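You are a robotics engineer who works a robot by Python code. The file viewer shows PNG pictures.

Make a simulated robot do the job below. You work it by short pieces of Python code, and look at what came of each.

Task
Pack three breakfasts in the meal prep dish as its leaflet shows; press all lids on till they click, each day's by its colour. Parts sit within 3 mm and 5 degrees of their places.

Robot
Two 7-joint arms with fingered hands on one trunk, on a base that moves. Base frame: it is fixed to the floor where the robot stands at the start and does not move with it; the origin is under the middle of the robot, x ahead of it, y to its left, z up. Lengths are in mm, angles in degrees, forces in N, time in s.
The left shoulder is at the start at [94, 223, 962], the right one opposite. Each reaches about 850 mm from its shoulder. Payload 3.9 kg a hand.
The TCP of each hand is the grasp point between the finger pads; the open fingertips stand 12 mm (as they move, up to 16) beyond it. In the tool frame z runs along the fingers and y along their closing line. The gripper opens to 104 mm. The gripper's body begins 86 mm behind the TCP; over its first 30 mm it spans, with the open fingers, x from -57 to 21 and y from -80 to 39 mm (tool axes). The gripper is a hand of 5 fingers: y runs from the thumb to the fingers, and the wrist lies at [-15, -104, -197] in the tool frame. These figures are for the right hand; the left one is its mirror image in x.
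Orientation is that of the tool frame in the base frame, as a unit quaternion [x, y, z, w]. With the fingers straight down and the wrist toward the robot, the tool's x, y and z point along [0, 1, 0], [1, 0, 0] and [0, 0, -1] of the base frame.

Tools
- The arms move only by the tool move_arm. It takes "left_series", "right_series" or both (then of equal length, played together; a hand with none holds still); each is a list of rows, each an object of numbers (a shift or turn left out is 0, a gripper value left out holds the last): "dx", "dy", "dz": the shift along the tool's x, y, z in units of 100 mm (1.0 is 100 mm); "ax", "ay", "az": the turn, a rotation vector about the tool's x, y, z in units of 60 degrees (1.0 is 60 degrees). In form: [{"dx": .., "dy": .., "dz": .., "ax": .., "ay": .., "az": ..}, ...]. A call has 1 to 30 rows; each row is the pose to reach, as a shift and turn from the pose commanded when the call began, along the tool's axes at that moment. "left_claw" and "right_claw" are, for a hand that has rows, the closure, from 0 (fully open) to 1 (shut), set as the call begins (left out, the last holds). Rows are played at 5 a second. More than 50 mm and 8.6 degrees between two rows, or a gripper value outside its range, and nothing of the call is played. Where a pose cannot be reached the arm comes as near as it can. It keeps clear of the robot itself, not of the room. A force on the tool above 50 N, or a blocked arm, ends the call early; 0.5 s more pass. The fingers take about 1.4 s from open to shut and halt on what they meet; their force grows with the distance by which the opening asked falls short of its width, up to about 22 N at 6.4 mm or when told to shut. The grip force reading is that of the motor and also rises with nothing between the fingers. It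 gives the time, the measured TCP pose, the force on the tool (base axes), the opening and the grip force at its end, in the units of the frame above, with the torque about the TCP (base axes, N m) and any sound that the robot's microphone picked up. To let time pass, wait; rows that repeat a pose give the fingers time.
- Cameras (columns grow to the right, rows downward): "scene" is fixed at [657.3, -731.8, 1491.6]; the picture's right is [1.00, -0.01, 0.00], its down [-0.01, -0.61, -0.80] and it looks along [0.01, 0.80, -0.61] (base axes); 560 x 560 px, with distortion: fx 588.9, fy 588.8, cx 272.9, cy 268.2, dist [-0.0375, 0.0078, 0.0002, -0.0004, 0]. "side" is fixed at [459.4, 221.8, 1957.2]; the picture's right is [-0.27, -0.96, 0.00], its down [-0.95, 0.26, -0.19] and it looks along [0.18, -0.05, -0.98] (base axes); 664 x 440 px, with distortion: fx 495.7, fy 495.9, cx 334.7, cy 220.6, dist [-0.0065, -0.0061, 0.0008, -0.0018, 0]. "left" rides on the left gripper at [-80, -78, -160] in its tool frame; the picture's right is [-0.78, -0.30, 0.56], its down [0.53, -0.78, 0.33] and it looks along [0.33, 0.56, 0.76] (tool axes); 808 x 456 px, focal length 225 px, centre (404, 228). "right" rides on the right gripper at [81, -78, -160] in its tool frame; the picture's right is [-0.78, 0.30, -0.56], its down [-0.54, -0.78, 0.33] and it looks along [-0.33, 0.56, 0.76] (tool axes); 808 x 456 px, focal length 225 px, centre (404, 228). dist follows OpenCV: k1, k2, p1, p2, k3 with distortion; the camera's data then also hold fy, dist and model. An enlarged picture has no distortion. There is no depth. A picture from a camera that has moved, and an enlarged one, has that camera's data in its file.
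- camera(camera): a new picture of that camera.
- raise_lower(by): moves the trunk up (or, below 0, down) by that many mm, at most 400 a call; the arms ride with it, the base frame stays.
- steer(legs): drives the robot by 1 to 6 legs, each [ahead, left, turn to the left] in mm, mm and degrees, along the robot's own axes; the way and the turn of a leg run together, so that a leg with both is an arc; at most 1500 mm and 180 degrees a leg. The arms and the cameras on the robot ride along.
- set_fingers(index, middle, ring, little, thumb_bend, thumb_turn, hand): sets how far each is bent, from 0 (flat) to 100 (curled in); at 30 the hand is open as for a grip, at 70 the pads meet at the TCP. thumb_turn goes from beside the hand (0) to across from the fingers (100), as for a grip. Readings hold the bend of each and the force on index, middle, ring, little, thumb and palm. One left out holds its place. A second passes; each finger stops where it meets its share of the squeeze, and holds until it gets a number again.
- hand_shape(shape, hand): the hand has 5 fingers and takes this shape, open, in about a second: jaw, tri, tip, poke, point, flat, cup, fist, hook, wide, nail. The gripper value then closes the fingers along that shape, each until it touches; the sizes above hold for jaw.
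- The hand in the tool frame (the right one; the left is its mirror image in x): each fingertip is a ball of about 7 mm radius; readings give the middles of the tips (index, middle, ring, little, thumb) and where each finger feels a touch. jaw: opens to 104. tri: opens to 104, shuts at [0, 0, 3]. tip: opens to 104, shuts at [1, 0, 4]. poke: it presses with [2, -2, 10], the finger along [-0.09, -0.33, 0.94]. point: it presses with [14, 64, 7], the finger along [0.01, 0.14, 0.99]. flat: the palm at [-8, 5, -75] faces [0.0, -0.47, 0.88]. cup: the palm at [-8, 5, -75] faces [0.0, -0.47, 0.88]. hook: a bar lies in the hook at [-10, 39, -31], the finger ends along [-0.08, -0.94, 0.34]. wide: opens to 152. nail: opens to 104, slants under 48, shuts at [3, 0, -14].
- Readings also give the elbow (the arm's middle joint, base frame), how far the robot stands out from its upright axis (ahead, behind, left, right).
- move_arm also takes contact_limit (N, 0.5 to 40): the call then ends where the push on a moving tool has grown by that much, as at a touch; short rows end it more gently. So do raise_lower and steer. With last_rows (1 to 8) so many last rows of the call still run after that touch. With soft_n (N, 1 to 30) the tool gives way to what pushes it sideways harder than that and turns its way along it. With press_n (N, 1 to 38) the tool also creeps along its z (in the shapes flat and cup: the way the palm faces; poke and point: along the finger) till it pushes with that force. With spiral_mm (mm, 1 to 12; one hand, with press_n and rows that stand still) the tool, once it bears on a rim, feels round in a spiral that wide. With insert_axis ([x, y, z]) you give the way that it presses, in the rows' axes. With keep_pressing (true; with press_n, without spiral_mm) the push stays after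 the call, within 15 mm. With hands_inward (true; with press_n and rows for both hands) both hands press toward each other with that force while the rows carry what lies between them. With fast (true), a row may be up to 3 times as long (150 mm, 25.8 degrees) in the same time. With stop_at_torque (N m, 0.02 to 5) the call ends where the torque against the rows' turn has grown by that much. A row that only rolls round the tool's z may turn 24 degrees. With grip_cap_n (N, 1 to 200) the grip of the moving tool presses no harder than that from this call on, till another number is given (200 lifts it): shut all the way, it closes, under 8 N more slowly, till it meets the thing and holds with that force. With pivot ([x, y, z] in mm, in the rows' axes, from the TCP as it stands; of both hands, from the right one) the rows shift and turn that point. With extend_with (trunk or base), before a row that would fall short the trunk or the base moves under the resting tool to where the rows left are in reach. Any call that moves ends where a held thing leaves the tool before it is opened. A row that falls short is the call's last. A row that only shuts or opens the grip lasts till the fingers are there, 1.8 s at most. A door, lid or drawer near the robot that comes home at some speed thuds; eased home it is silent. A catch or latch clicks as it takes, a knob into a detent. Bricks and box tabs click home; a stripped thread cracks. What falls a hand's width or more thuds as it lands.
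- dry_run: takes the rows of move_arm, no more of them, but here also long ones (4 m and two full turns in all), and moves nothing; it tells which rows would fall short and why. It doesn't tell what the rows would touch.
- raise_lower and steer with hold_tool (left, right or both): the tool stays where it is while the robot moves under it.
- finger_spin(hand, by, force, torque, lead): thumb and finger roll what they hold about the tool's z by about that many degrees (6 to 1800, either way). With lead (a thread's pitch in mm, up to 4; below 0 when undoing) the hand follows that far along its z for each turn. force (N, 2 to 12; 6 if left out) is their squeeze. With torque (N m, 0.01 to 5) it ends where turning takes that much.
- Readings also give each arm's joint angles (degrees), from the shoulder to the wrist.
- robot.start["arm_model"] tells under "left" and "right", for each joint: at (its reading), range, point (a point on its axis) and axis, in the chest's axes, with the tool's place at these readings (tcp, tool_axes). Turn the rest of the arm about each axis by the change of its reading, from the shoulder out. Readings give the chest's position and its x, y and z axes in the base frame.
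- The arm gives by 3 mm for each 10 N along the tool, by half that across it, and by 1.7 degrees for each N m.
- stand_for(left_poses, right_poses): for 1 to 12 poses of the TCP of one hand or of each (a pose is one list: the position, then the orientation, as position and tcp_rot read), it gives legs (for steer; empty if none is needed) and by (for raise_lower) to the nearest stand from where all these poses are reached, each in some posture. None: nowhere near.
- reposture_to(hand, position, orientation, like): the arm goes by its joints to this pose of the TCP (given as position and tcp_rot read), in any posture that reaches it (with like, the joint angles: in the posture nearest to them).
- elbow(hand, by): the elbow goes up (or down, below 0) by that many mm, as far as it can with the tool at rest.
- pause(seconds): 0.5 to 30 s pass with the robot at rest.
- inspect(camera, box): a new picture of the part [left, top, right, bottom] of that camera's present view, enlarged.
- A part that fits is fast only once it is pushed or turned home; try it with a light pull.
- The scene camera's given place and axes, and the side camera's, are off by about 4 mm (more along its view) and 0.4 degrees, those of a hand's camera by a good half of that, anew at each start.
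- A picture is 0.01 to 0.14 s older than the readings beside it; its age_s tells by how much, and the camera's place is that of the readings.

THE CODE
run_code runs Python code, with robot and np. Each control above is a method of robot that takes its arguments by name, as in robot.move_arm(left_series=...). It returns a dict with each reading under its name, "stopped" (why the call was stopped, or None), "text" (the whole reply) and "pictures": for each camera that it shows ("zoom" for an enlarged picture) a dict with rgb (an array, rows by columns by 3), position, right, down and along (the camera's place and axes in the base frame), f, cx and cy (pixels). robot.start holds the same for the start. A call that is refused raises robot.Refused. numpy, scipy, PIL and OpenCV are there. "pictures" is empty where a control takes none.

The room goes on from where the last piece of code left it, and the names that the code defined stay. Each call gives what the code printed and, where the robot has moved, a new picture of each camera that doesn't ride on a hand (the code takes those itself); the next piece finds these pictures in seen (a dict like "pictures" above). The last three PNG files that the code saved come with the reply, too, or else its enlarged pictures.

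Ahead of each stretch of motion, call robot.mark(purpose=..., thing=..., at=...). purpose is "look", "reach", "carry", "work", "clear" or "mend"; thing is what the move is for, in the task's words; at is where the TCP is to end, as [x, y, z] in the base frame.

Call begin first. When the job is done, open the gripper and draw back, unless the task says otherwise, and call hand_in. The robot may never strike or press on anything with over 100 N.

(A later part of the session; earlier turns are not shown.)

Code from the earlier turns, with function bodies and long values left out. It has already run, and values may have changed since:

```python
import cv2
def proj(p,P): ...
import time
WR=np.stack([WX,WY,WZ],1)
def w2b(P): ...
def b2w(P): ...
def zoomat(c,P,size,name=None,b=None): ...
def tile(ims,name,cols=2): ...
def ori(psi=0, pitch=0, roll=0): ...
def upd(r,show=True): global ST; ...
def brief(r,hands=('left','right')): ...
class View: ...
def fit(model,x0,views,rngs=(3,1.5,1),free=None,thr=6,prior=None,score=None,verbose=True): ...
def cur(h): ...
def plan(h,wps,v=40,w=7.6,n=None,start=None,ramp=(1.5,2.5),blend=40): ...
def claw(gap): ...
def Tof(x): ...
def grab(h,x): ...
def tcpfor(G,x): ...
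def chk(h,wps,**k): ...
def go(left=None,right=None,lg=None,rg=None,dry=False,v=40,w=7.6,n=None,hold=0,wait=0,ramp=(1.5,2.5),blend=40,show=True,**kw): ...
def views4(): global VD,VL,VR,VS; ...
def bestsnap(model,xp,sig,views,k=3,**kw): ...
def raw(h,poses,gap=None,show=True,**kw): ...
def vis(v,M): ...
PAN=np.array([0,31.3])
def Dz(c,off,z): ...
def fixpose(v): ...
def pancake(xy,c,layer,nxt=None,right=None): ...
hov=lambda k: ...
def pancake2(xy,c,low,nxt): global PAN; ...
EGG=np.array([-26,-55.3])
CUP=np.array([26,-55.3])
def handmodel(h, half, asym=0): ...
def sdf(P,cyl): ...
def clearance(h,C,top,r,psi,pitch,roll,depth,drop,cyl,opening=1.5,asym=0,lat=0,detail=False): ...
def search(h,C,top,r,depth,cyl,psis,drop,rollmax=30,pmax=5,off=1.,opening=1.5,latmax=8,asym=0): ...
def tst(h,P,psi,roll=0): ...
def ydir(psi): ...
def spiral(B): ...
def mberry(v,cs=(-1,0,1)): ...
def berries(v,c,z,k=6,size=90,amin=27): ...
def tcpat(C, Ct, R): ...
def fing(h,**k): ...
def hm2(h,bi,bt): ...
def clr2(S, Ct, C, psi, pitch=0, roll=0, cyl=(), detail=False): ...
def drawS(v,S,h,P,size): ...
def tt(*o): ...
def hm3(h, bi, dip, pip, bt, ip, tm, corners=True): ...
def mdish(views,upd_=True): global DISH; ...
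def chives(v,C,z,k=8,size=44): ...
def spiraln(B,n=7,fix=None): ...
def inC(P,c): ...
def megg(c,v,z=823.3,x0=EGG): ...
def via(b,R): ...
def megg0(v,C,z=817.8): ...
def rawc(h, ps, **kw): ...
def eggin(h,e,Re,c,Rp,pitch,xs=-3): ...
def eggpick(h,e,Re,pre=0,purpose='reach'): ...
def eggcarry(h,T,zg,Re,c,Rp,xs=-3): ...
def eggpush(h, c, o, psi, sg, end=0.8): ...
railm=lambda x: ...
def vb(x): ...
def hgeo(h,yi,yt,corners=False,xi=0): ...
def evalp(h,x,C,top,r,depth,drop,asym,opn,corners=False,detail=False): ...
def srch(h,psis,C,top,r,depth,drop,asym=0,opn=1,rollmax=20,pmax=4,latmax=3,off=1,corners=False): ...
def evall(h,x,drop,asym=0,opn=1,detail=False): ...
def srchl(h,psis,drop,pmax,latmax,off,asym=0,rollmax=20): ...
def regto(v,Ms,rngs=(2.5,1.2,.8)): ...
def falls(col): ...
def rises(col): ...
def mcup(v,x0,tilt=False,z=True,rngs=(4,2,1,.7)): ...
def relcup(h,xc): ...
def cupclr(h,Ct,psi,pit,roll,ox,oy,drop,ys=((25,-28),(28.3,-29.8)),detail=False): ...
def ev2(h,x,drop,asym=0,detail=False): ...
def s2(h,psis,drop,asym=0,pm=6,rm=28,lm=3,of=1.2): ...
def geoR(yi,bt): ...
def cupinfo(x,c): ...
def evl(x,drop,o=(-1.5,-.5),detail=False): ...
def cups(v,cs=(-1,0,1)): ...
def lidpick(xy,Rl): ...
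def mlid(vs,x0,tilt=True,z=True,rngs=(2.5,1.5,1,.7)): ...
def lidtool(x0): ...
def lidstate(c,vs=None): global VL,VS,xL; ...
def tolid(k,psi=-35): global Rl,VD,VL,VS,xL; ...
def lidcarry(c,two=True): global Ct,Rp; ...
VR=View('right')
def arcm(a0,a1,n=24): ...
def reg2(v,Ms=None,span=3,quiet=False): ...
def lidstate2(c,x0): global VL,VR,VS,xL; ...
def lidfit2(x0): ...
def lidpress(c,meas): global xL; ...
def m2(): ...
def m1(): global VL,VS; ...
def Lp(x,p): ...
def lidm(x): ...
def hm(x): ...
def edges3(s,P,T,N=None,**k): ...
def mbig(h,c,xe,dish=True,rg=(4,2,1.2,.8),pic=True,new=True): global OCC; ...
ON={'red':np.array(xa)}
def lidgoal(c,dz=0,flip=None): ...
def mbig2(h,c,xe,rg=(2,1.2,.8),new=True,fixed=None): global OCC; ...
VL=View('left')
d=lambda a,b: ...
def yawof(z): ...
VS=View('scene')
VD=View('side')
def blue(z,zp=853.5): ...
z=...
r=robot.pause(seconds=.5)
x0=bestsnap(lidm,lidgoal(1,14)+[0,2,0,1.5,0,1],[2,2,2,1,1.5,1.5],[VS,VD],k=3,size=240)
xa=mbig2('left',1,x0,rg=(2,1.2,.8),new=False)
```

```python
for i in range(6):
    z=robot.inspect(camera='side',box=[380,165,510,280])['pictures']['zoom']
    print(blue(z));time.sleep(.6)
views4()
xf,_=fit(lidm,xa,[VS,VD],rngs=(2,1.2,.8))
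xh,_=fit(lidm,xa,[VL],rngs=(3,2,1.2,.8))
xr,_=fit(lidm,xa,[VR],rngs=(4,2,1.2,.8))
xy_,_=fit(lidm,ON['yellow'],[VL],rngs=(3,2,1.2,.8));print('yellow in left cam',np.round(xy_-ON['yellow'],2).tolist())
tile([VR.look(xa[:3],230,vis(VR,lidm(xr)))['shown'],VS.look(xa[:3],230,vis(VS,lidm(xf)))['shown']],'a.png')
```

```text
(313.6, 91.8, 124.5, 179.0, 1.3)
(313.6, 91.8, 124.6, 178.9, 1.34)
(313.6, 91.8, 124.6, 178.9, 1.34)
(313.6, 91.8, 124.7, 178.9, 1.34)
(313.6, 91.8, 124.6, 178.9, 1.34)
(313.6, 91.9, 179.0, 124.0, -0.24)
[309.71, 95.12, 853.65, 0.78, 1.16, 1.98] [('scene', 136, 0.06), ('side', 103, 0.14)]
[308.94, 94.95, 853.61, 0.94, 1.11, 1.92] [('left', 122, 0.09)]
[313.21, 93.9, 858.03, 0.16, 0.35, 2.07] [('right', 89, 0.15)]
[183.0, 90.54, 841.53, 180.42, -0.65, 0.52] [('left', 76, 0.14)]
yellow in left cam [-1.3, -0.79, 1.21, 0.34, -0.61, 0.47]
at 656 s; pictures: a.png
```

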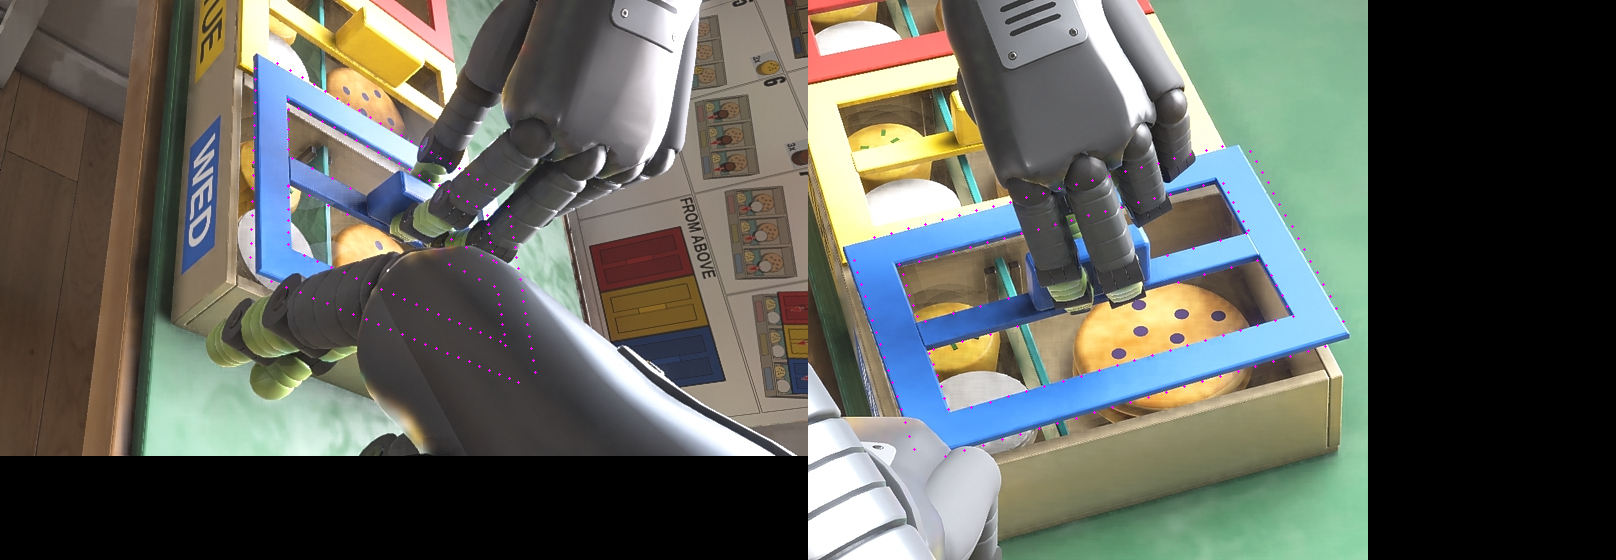

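```python
import copy
class QV(View):
    def __init__(s,v,P,size):
        s.__dict__.update(v.__dict__);s.z=s.cp(zoomat(s.c,w2b(P),size,b=s.b));s.f32=s.z['rgb'].astype(np.float32)
    def sample(s,Pc,Q):
        uv=proj(s.z,w2b(Pc));H,W=s.f32.shape[:2];ok=(uv[:,0]>3)&(uv[:,0]<W-4)&(uv[:,1]>3)&(uv[:,1]<H-4)
        q=proj(s.z,w2b(Q)).astype(np.float32).reshape(len(Q),-1,2)
        return cv2.remap(s.f32,q[...,0],q[...,1],cv2.INTER_LINEAR,borderMode=cv2.BORDER_REPLICATE).reshape(Q.shape),ok
def quick(xe):
    global QD,QS
    t0=time.time()
    QD=QV(VD,xe[:3],250);QS=QV(VS,xe[:3],240)
    b=blue(QD.z,xe[2]);x=np.array(xe,float);x[3]=b[4]+.4;x[:2]=(x[:2]+np.array(b[:2]))/2
    x,E=fit(lidm,x,[QD,QS],rngs=(3,1.6,.9),verbose=False)
    P=lidm(x)[0];q=[int((np.abs(v.resid(P,e))<.35).sum()) for v,e in zip((QD,QS),E)]
    print('  lid',np.round(x-lidgoal(1),2).tolist(),q,b[:2],b[4],'%.1fs'%(time.time()-t0));return x,q
xq=xf.copy()
for i in range(3): xq,q=quick(xq)
```

```text
lid [-0.76, 3.05, 13.37, 1.56, 0.41, 0.41] [84, 113] (309.6, 93.9) 1.5 8.7s
  lid [-0.83, 3.05, 13.32, 1.56, 0.39, 0.38] [86, 112] (309.6, 93.8) 1.51 5.5s
  lid [-0.78, 3.04, 13.37, 1.57, 0.38, 0.37] [82, 111] (309.7, 93.9) 1.52 6.0s
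at 660 s; pictures: 3888_zoom.png, 3889_zoom.png, 3890_zoom.png
```

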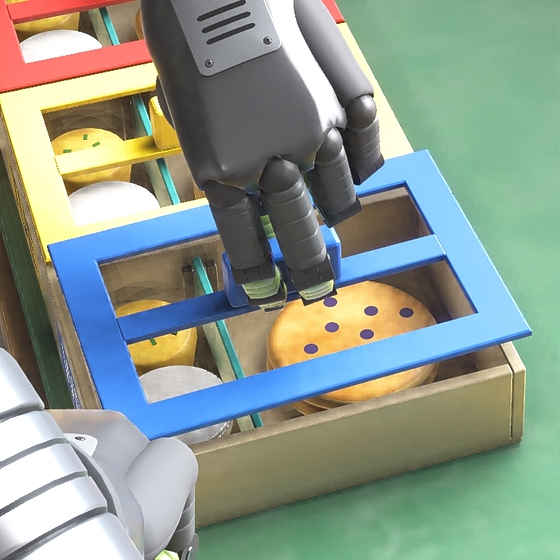

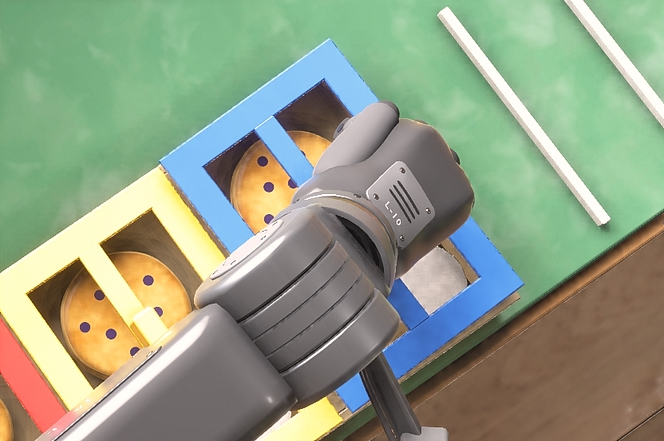

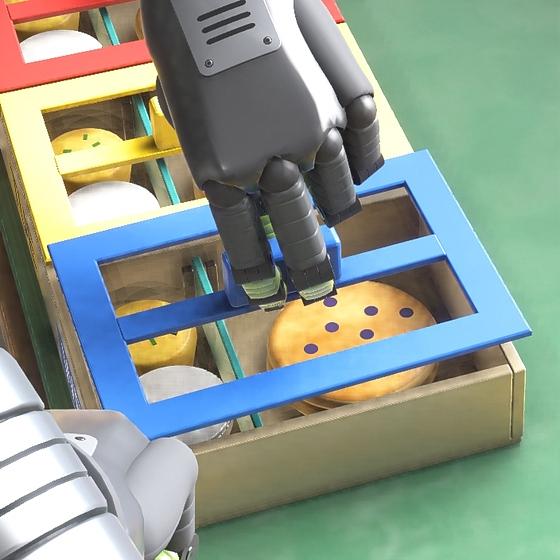

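```python
def aligned(x):
    e=x-lidgoal(1)-[0,.2,0,0,0,0];return abs(e[0])+abs(e[3])*1.5<.95 and abs(e[1])<.7 and max(abs(e[4]),abs(e[5]))<.8
xq,q=quick(xq)
G=grab('left',xq);g=lidgoal(1,7.4);g[1]+=.4
Pt,Rt=tcpfor(G,g)
r=go(left=[(Pt,Rt)],n=3,hold=1)
xq,q=quick(g)
if aligned(xq) and min(q)>60:
    G=grab('left',xq);p0,R0=cur('left')
    r=raw('left',[(p0+[0,0,-d],R0) for d in(2.5,5,7.5,9)],contact_limit=4)
    xq,q=quick(lidgoal(1,1.5))
tile([QD.z['rgb'],QS.z['rgb']],'a.png')
```

```text
lid [-0.95, 3.82, 13.38, 0.64, 1.71, 2.02] [78, 114] (309.4, 94.7) 0.23 8.3s
t 664.3 stopped: None {}
  left [311.1  91.  864.3] [-90.6   2.   11. ] F [ 0.5 -0.4 -1. ] gap 6.2 grip 11.0 ff [5.4, 6.1, 0.0, 0.1, 11.5, 0.0] q [ 78  12 -88  95  70 -50 -10]
  >> ['left_touch: [[-7.3, 4.4, 3.5], [8.0, 5.0, 3.9], -, -, [0.6, -9.0, 4.3]]']
  lid [-0.27, 0.09, 7.38, 0.14, -0.17, -0.36] [80, 111] (310.0, 91.1) 0.27 4.8s
t 667.0 stopped: stopped in row 4 (left hand): the force on the tool changed by as much as was asked; the commanded pose now lies on the row's line, as far along as the tool got {}
  left [313.1  90.  857. ] [-90.6   1.8  10.9] F [-0.6  0.6 -0.7] gap 6.3 grip 11.3 ff [5.5, 6.5, 0.1, 0.0, 11.8, 0.0] q [ 77  12 -88  95  70 -50 -10]
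  >> ['left_touch: [[-7.9, 4.7, 3.5], [8.7, 4.9, 4.0], -, -, [-0.2, -9.9, 3.1]]']
  lid [-0.15, -0.18, 2.47, 0.41, 0.28, 1.02] [76, 78] (310.2, 90.7) 0.27 5.6s
at 668 s; pictures: scene, side, a.png
```

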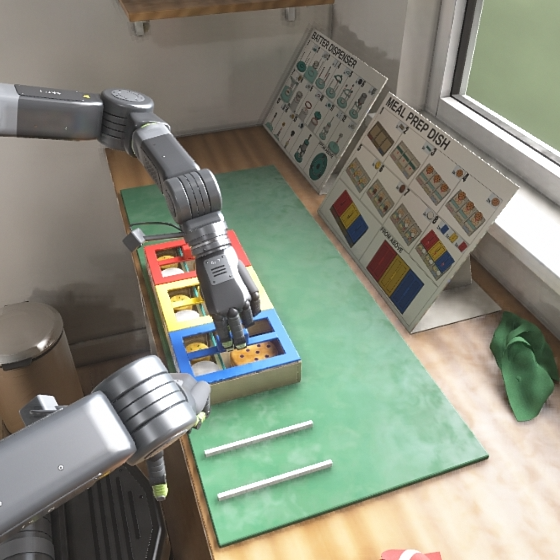

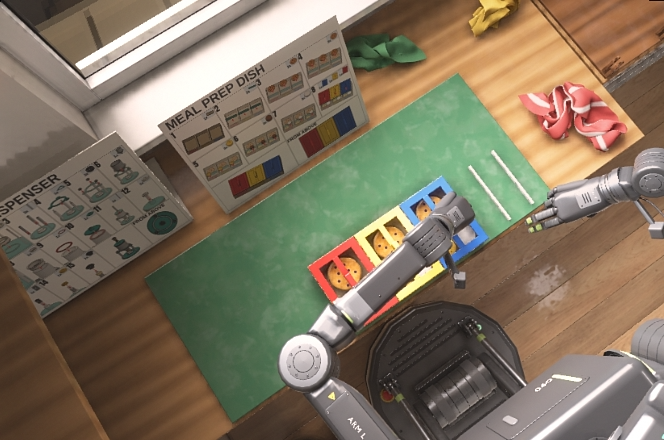

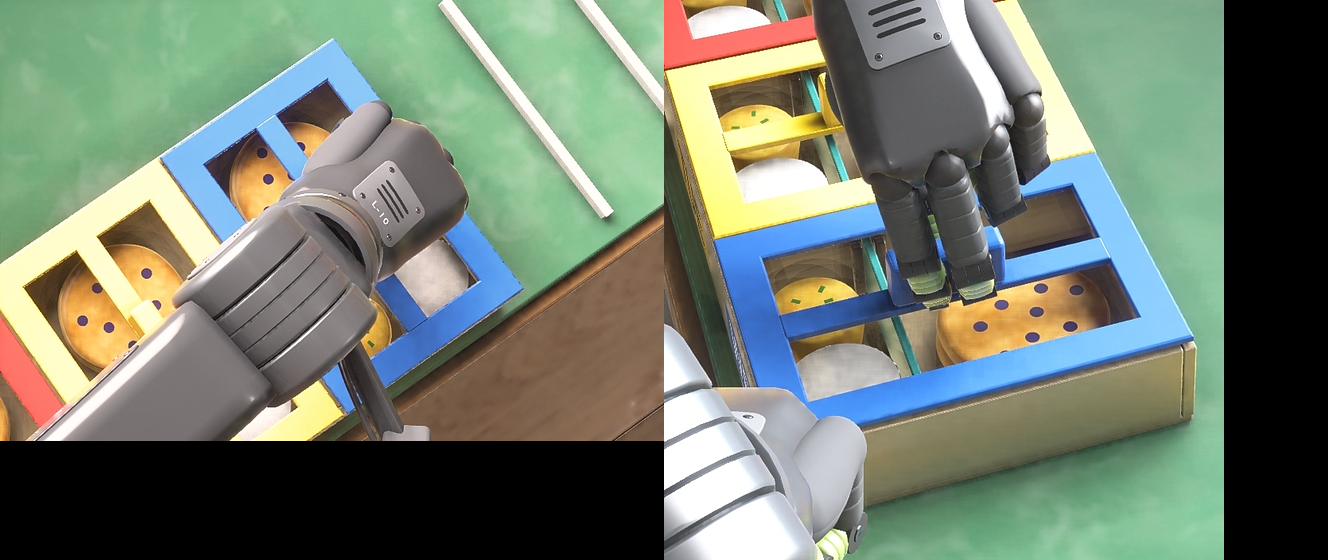

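```python
xq,q=quick(xq)
xa=mbig2('left',1,xq,rg=(1.5,1,.8))
ims=[VS.look(Lp(xa,[62,89,-3]),45)['shown'],VS.look(Lp(xa,[-62,89,-3]),45)['shown'],VR.look(Lp(xa,[0,-89,-3]),140)['shown'],VL.look(Lp(xa,[-62,-89,-3]),50)['shown']]
tile(ims,'b.png',2)
```

```text
lid [-0.36, -0.17, 2.31, 0.29, 0.18, 1.07] [69, 75] (309.8, 90.7) 0.25 10.9s
[310.27, 91.03, 842.53, 0.4, 0.27, 1.13] [('scene', 106, 0.18), ('side', 115, 0.17)]
[182.79, 91.13, 835.8, 0.45] [('side', 2, 0.36), ('scene', 8, 0.08)]
dish moved by [-1.47, 0.06, 0.0, 0.38]
reg2 left [(62, [1.2, 0.4, -0.9]), (60, [1.1, 0.4, -0.9]), (59, [1.2, -0.6, 0.2]), (55, [1.1, -0.7, -0.1])] [-0.09, 0.03, -0.15]
[310.35, 91.79, 843.15, 0.43, 0.94, 0.81] [('left', 116, 0.09)]
[310.37, 91.06, 842.82, 0.5, 0.55, 0.98] [('left', 109, 0.17), ('scene', 104, 0.2), ('side', 114, 0.22)]
fixed [-0.29, -0.2, 2.33, 0.32, 0.27, 1.13]
hand [-0.2, 0.56, 2.95, 0.35, 0.94, 0.81]
all [-0.19, -0.17, 2.62, 0.42, 0.55, 0.98]
at 686 s; pictures: a.png, b.png
```

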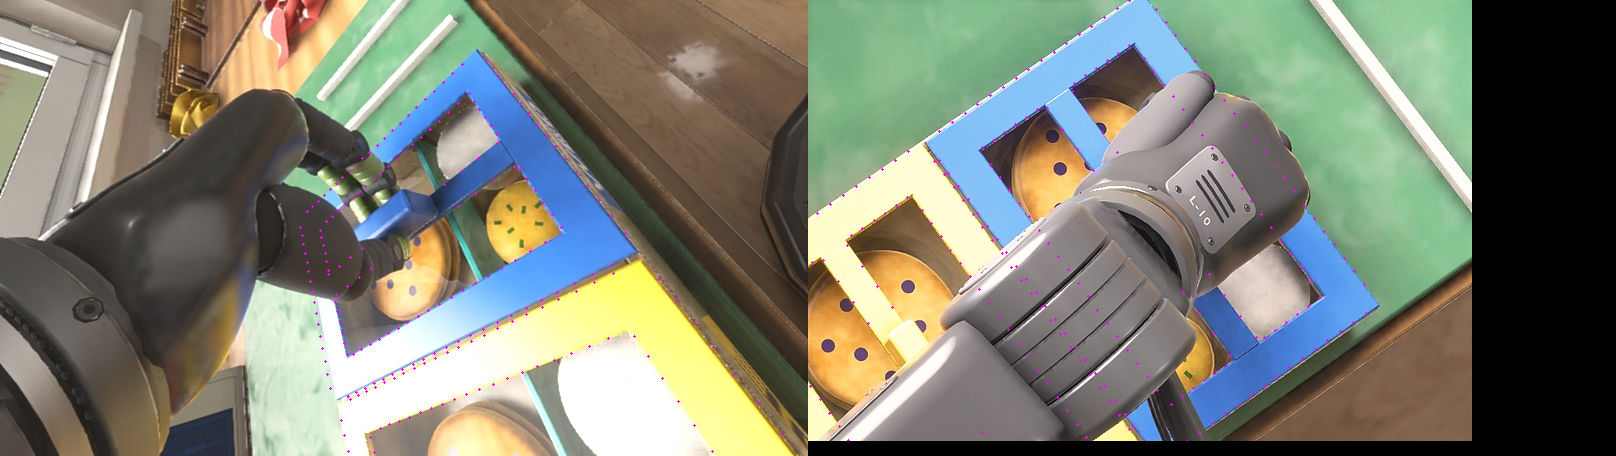

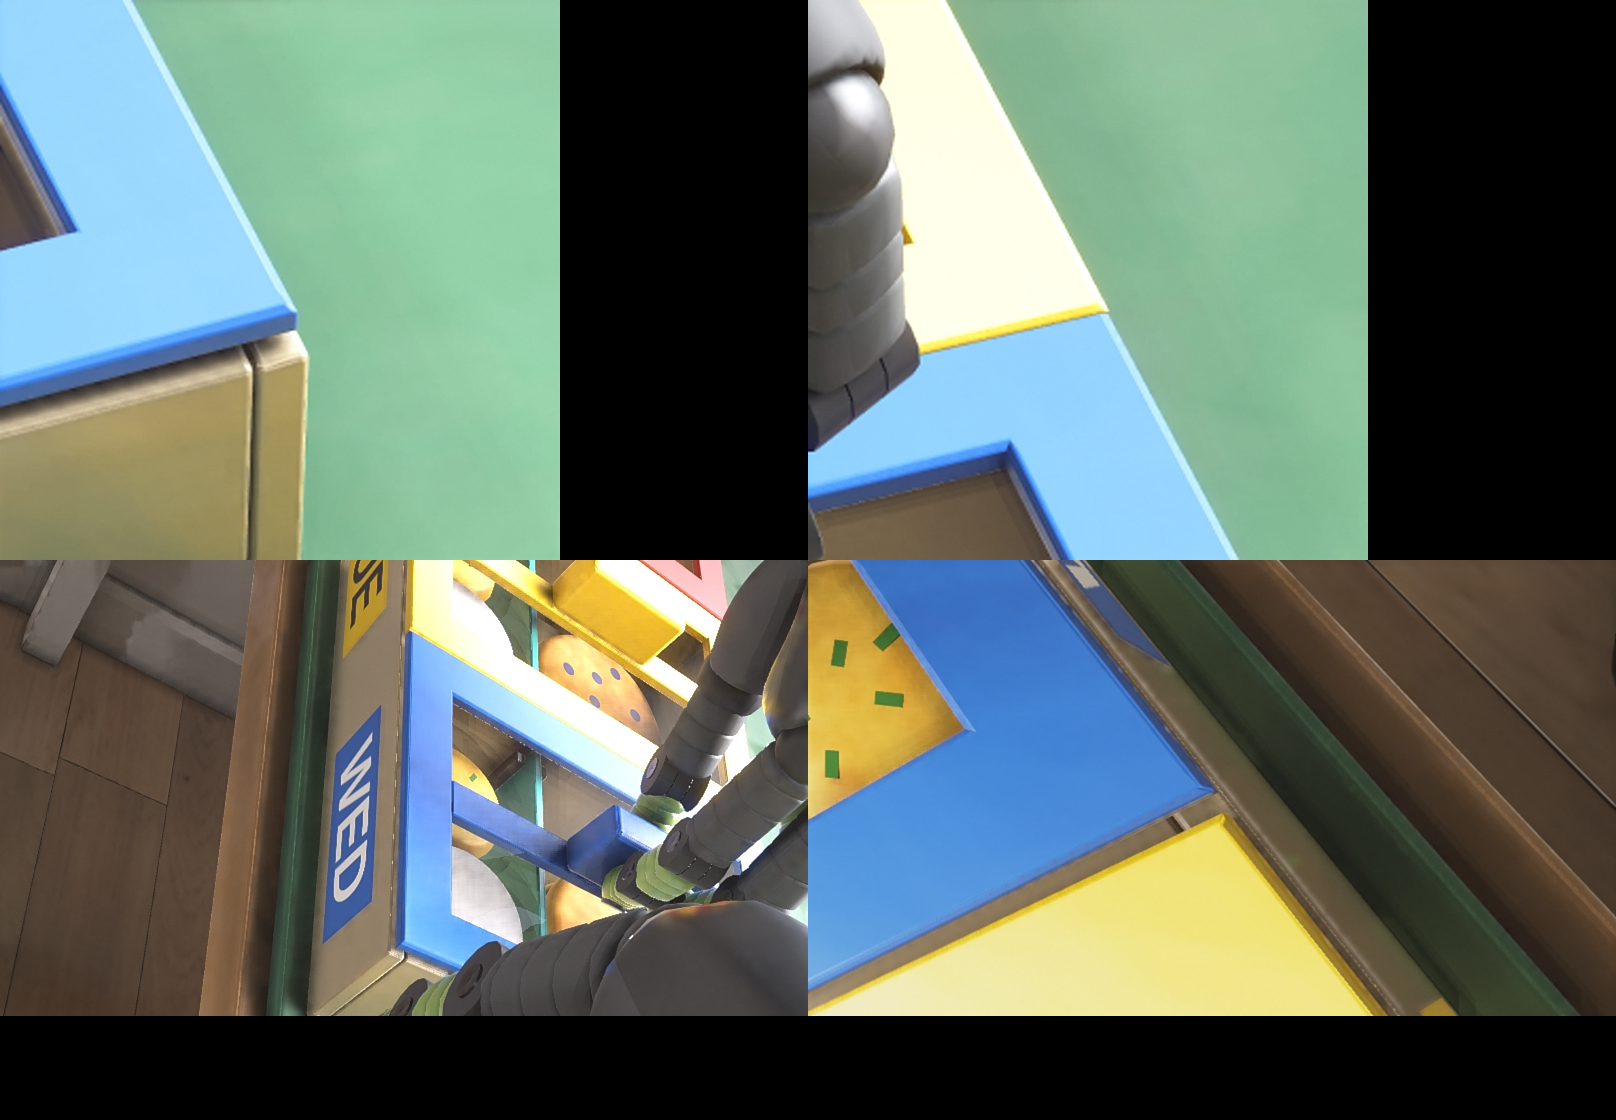

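```python
xq,q=quick(lidgoal(1,1.5))
VS=View('scene');VD=View('side')
x1,_=fit(lidm,lidgoal(1,1.3),[VS,VD],rngs=(1.5,1,.8));print(np.round(x1-lidgoal(1),2).tolist())
r=robot.pause(seconds=.5);upd(r,False);brief(r,['left']);print(r['left_mean force'],r['left_moment'])
tile([VS.look(Lp(x1,[62,89,-3]),45,vis(VS,lidm(x1)))['shown'],VS.look(Lp(x1,[-62,89,-3]),45,vis(VS,lidm(x1)))['shown']],'b.png',2)
```

```text
lid [-0.23, -0.26, 1.45, 0.22, 0.22, 0.03] [53, 106] (310.2, 90.7) 0.26 8.7s
[310.47, 91.0, 841.57, 0.26, -0.03, 0.01] [('scene', 133, 0.09), ('side', 104, 0.23)]
[-0.08, -0.24, 1.37, 0.19, -0.03, 0.01]
t 693.8 stopped: None {}
  left [313.   89.9 856.9] [-90.6   1.9  11. ] F [ 0.9 -0.2 -0.9] gap 7.3 grip 10.9 ff [4.8, 7.2, 0.1, 0.0, 11.8, 0.0] q [ 77  12 -88  95  70 -50 -10]
[0.2, -0.44, -0.29] [0.02, -0.06, 0.0]
at 695 s; pictures: scene, side, b.png
```

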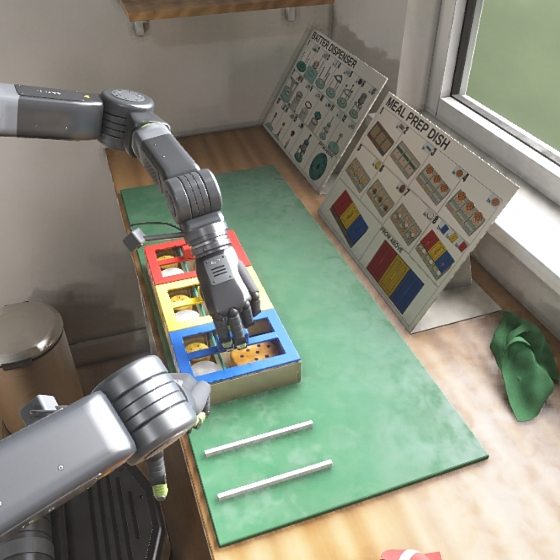

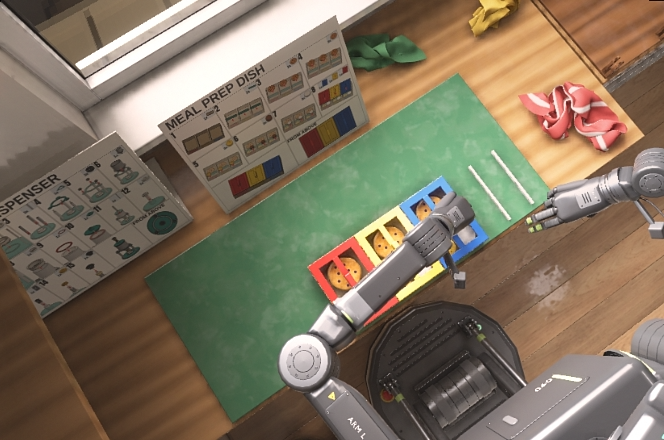

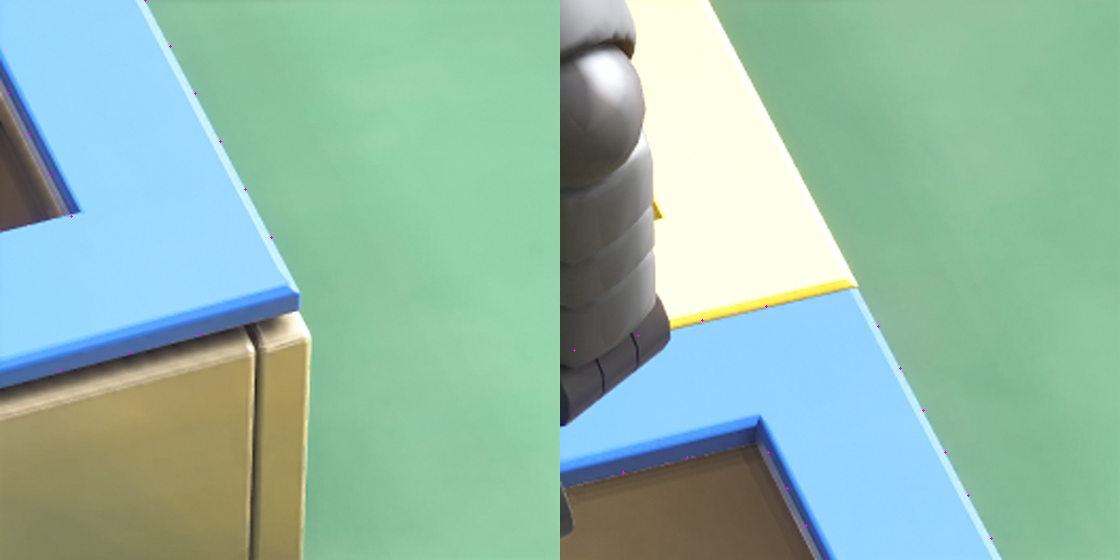

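```python
robot.mark(purpose='work',thing='blue lid (WED): press on till it clicks',at=list(map(float,w2b(cur('left')[0]+[0,0,-2]))))
p0,R0=cur('left');ax=(R0.T@np.array([0,0,-1.])).tolist()
r=raw('left',[(p0,R0)]*7,press_n=22,insert_axis=ax,grip_cap_n=18)
print(r.get('heard'))
xq,q=quick(lidgoal(1,.3))
tile([QD.z['rgb'],QS.z['rgb']],'a.png')
```

```text
t 696.7 stopped: None {'heard': 'snap'}
  left [313.2  89.7 854. ] [-90.5   2.3  11.5] F [-4.4 -0.2 20.5] gap 7.8 grip 17.7 ff [9.9, 10.5, 0.0, 0.1, 24.0, 0.0] q [ 76  11 -88  94  68 -49 -10]
  >> ['left_mean force: [-1.11, 2.32, 15.38]', 'left_touch: [[-9.3, 5.2, 2.9], [7.7, 3.8, 2.3], -, -, [0.5, -10.0, 3.3]]', 'heard: snap']
snap
  lid [-0.01, 0.1, 0.78, 0.31, 1.11, -0.01] [69, 81] (310.4, 91.0) 0.34 5.2s
at 698 s; pictures: scene, side, a.png
```

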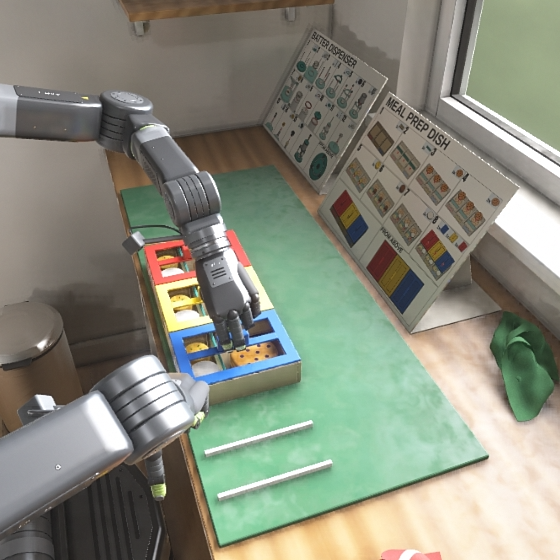

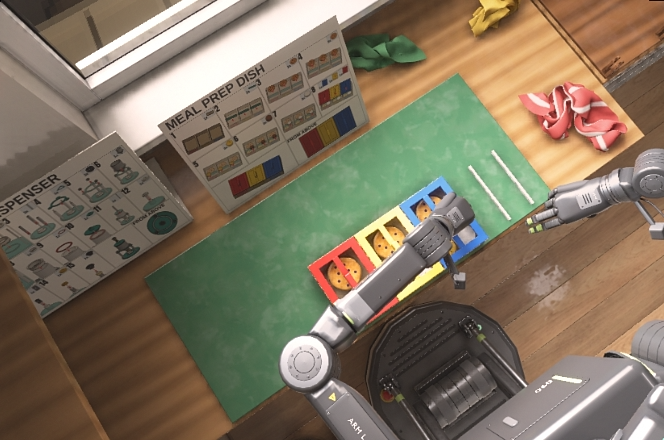

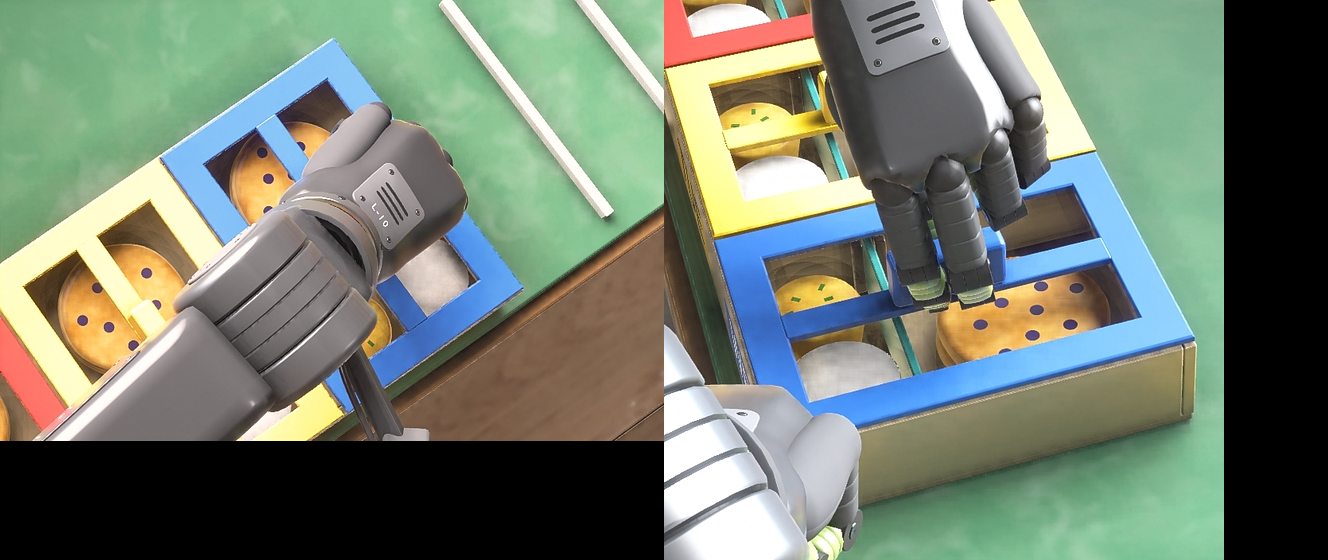

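```python
robot.mark(purpose='work',thing='blue lid (WED): light pull to check',at=list(map(float,w2b(cur('left')[0]+[0,0,2]))))
p0,R0=cur('left')
r=raw('left',[(p0+[0,0,d],R0) for d in(3,7,10,12.3,13.5,13.5,13.5)])
print(r.get('heard'))
xq,q=quick(lidgoal(1,.1))
tile([QD.z['rgb'],QS.z['rgb']],'a.png')
```

```text
t 699.6 stopped: None {}
  left [312.1  90.2 855.1] [-90.7   1.9  11.1] F [0.9 0.3 0.2] gap 7.0 grip 17.8 ff [8.9, 9.6, 0.0, 0.0, 17.6, 0.0] q [ 77  12 -88  94  69 -50 -11]
  >> ['left_mean force: [0.96, -0.01, -0.22]', 'left_touch: [[-8.5, 5.1, 4.4], [7.5, 5.0, 4.1], -, -, [0.2, -9.2, 3.0]]']
None
  lid [0.04, -0.09, 0.77, 0.37, 1.01, -0.13] [59, 98] (310.5, 91.0) 0.37 5.2s
at 700 s; pictures: scene, side, a.png
```

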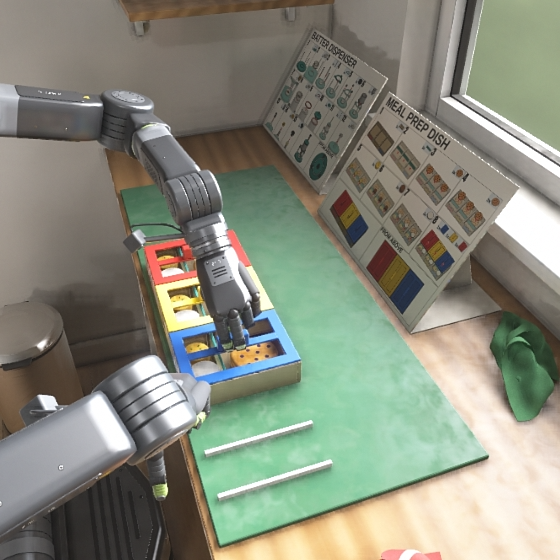

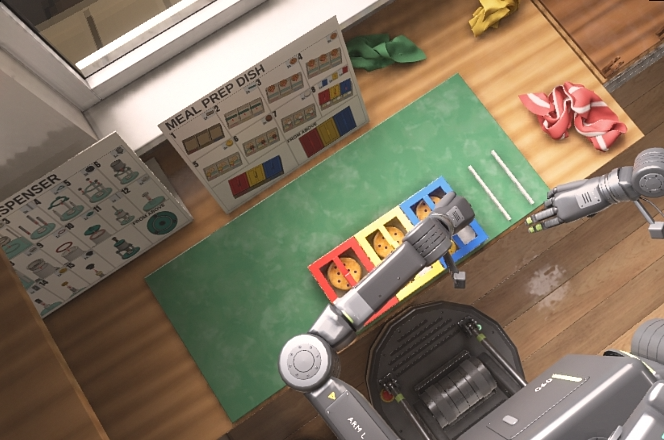

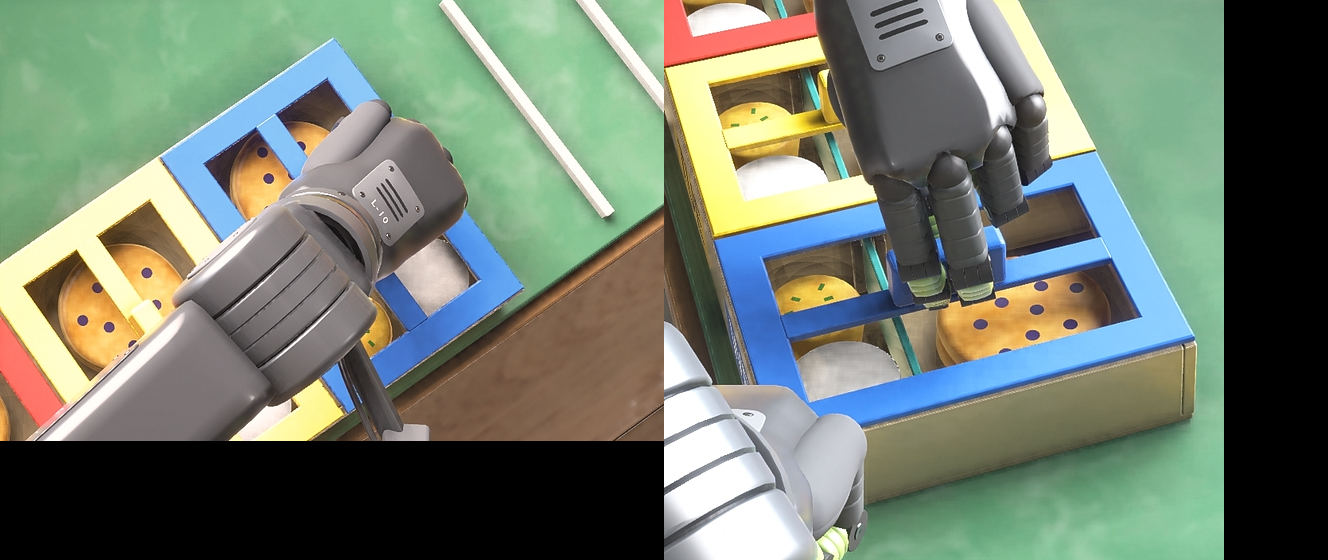

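```python
p0,R0=cur('left')
r=raw('left',[(p0+[0,0,d],R0) for d in(1.2,2,2,2)])
print(r.get('heard'))
VS=View('scene');VD=View('side')
x1,_=fit(lidm,lidgoal(1,.1),[VS,VD],rngs=(1.2,1,.8));print(np.round(x1-lidgoal(1),2).tolist())
tile([VS.look(Lp(x1,[62,89,-3]),45,vis(VS,lidm(x1)))['shown'],VS.look(Lp(x1,[-62,89,-3]),45,vis(VS,lidm(x1)))['shown'],VS.look(Lp(x1,[-62,-89,-3]),45,vis(VS,lidm(x1)))['shown']],'b.png',3)
```

```text
t 703.3 stopped: None {}
  left [312.   89.9 855.1] [-90.7   1.8  11. ] F [ 1.6 -0.2 -2.3] gap 7.6 grip 18.4 ff [8.9, 9.9, 0.1, 0.1, 17.3, 0.0] q [ 77  12 -88  95  69 -50 -11]
  >> ['left_mean force: [0.64, -1.45, -2.07]', 'left_touch: [[-9.0, 4.6, 5.0], [7.3, 5.4, 3.0], -, -, [-0.6, -8.4, 2.8]]']
None
[310.68, 91.25, 840.26, 0.32, 0.1, 0.04] [('scene', 131, 0.1), ('side', 106, 0.23)]
[0.12, 0.01, 0.06, 0.24, 0.1, 0.04]
at 709 s; pictures: scene, side, b.png
```

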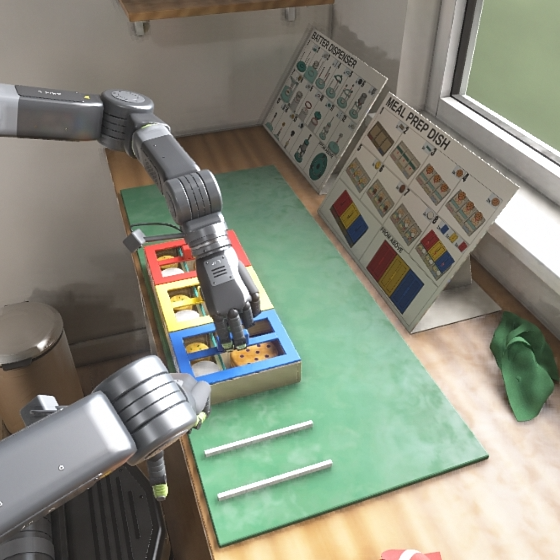

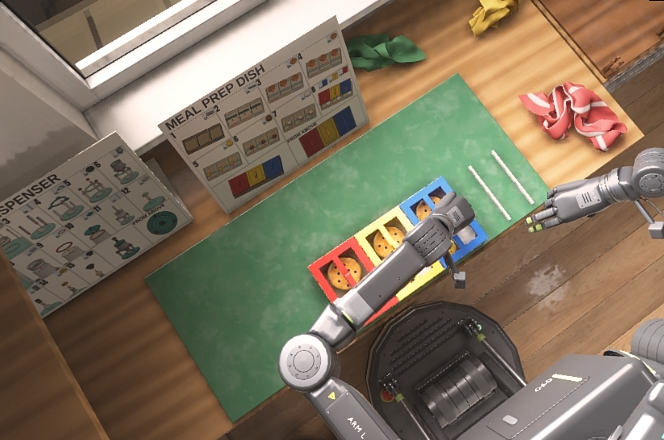

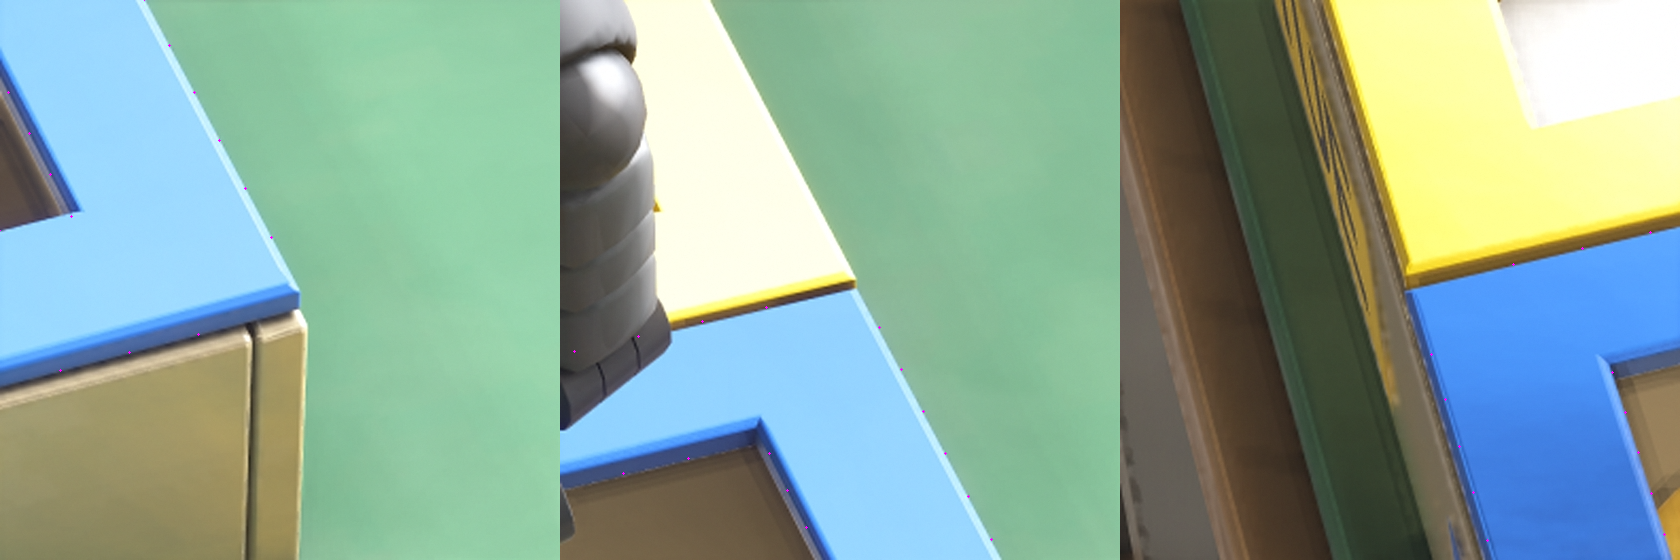

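```python
Pp=np.array([-70,40,915.]);Rp=ori(-70,0,8)
robot.mark(purpose='clear',thing='blue lid (WED)',at=list(map(float,w2b(Pp))))
r=robot.move_arm(left_series=[{}],left_claw=claw(40));upd(r,False);brief(r,['left'])
p0,R0=cur('left')
wl=[(p0+[0,-4,58],R0,18),(Pp,Rp)];chk('left',wl)
ps=plan('left',wl,v=38);print([np.round(p).astype(int).tolist() for p,_ in ps])
r=go(left=wl,v=38,lg=104,grip_cap_n=200)
time.sleep(.8);views4()
for nm,c in(('red',-1),('yellow',0),('blue',1)):
    x,_=fit(lidm,lidgoal(c,.1),[VS,VD],rngs=(1.2,1,.8));ON[nm]=x;print(nm,np.round(x-lidgoal(c),2).tolist())
tile([VS.look(Dz(0,[0,0],0),380)['shown'],VD.look(Dz(0,[0,0],0),380)['shown']],'a.png')
```

```text
t 711.4 stopped: None {}
  left [312.9  89.1 857.4] [-90.7   2.   11. ] F [-0.2 -0.   0.5] gap 36.3 grip 0.0 ff [0.0, 0.0, 0.0, 0.0, 0.1, 0.0] q [ 77  12 -88  95  70 -50 -11]
left [(95, 35), (98, 35), (104, 40), (110, 34), (115, 29), (119, 25), (123, 21), (125, 19), (127, 17), (128, 16), (127, 17), (127, 17), (127, 17)] [ 74  80 -77 127  95 -51 -31] elbow [-367.2 -231.7 1129.4]
[[313, 88, 871], [312, 86, 904], [281, 81, 915], [246, 77, 915], [210, 73, 915], [174, 69, 915], [138, 64, 915], [102, 60, 915], [66, 56, 915], [30, 52, 915], [-6, 48, 915], [-40, 43, 915], [-62, 41, 915], [-70, 40, 915]]
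t 715.7 stopped: None {}
  left [-69.9  41.2 916.3] [-70.2  -0.1   7.9] F [ 0.6 -0.  -0.5] gap 104.1 grip 0.0 ff [0.1, 0.1, 0.1, 0.0, 0.0, 0.0] q [ 75  80 -78 127  94 -51 -30]
[57.82, 91.35, 840.4, -0.07, -0.11, -0.06] [('scene', 140, 0.11), ('side', 151, 0.2)]
red [-0.13, 0.45, 0.2, -0.15, -0.11, -0.06]
[184.22, 91.3, 840.44, 180.07, 0.09, 0.03] [('scene', 148, 0.11), ('side', 152, 0.1)]
yellow [-0.03, 0.24, 0.24, -0.0, 0.09, 0.03]
[310.7, 91.33, 840.24, 0.35, 0.16, 0.02] [('scene', 140, 0.11), ('side', 149, 0.21)]
blue [0.15, 0.09, 0.04, 0.27, 0.16, 0.02]
at 725 s; pictures: scene, side, a.png
```

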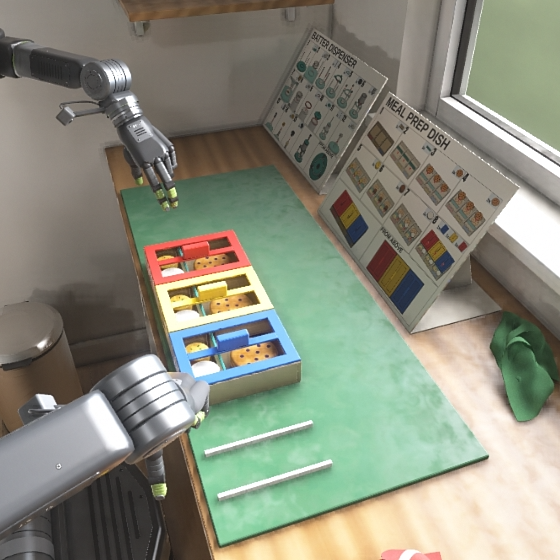

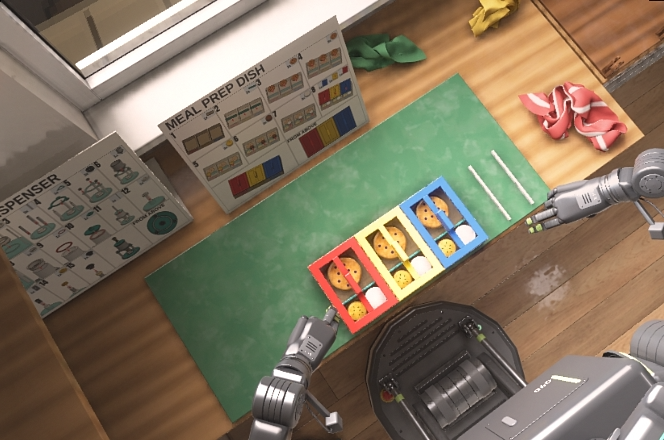

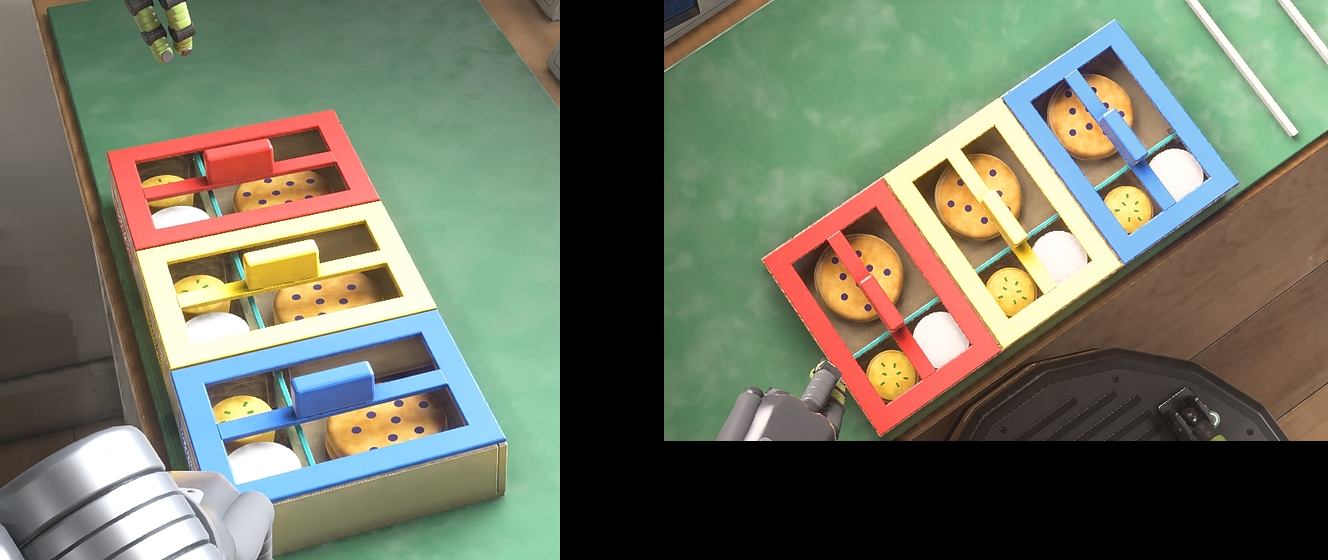

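```python
for c in(-1,0,1):
    try: megg(c,VD)
    except Exception as e: print('egg',c,e)
    try: mberry(VD,(c,))
    except Exception as e: print('pan',c,e)
ov=[]
for c in(-1,0,1):
    for off,rad,z in((CUP,24.1,None),):
        pass
print(EGG,PAN,CUP)
t=np.linspace(0,2*np.pi,40)
z=VD.look(Dz(0,[0,0],0),330)
l=robot.inspect(camera='side',box=[150,10,400,220])['pictures']['zoom']['rgb']
l2=robot.inspect(camera='scene',box=[310,95,530,325])['pictures']['zoom']['rgb']
tile([cv2.resize(l,None,fx=1.4,fy=1.4),cv2.resize(l2,None,fx=1.3,fy=1.3)],'a.png')
tile([VD.look(Dz(c,[0,0],-10),200)['shown'] for c in(-1,0,1)],'b.png',3)
```

```text
egg -1 side 7 [0.12, 0.3] rms 0.16
side -1 6 [-0.13, -0.22] [9.52, 4.02, 0.41] rms 0.02
egg 0 side 7 [-0.4, 0.17] rms 0.15
side 0 4 [0.8, -1.16] [9.56, 0.99, 1.39] rms 0.05
egg 1 side 7 [-0.05, 0.41] rms 0.17
side 1 4 [-11.95, 13.74] [7.74, 4.42, -0.0] rms 2.06
[-26.  -55.3] [ 0.  31.3] [ 26.  -55.3]
at 730 s; pictures: a.png, b.png
```

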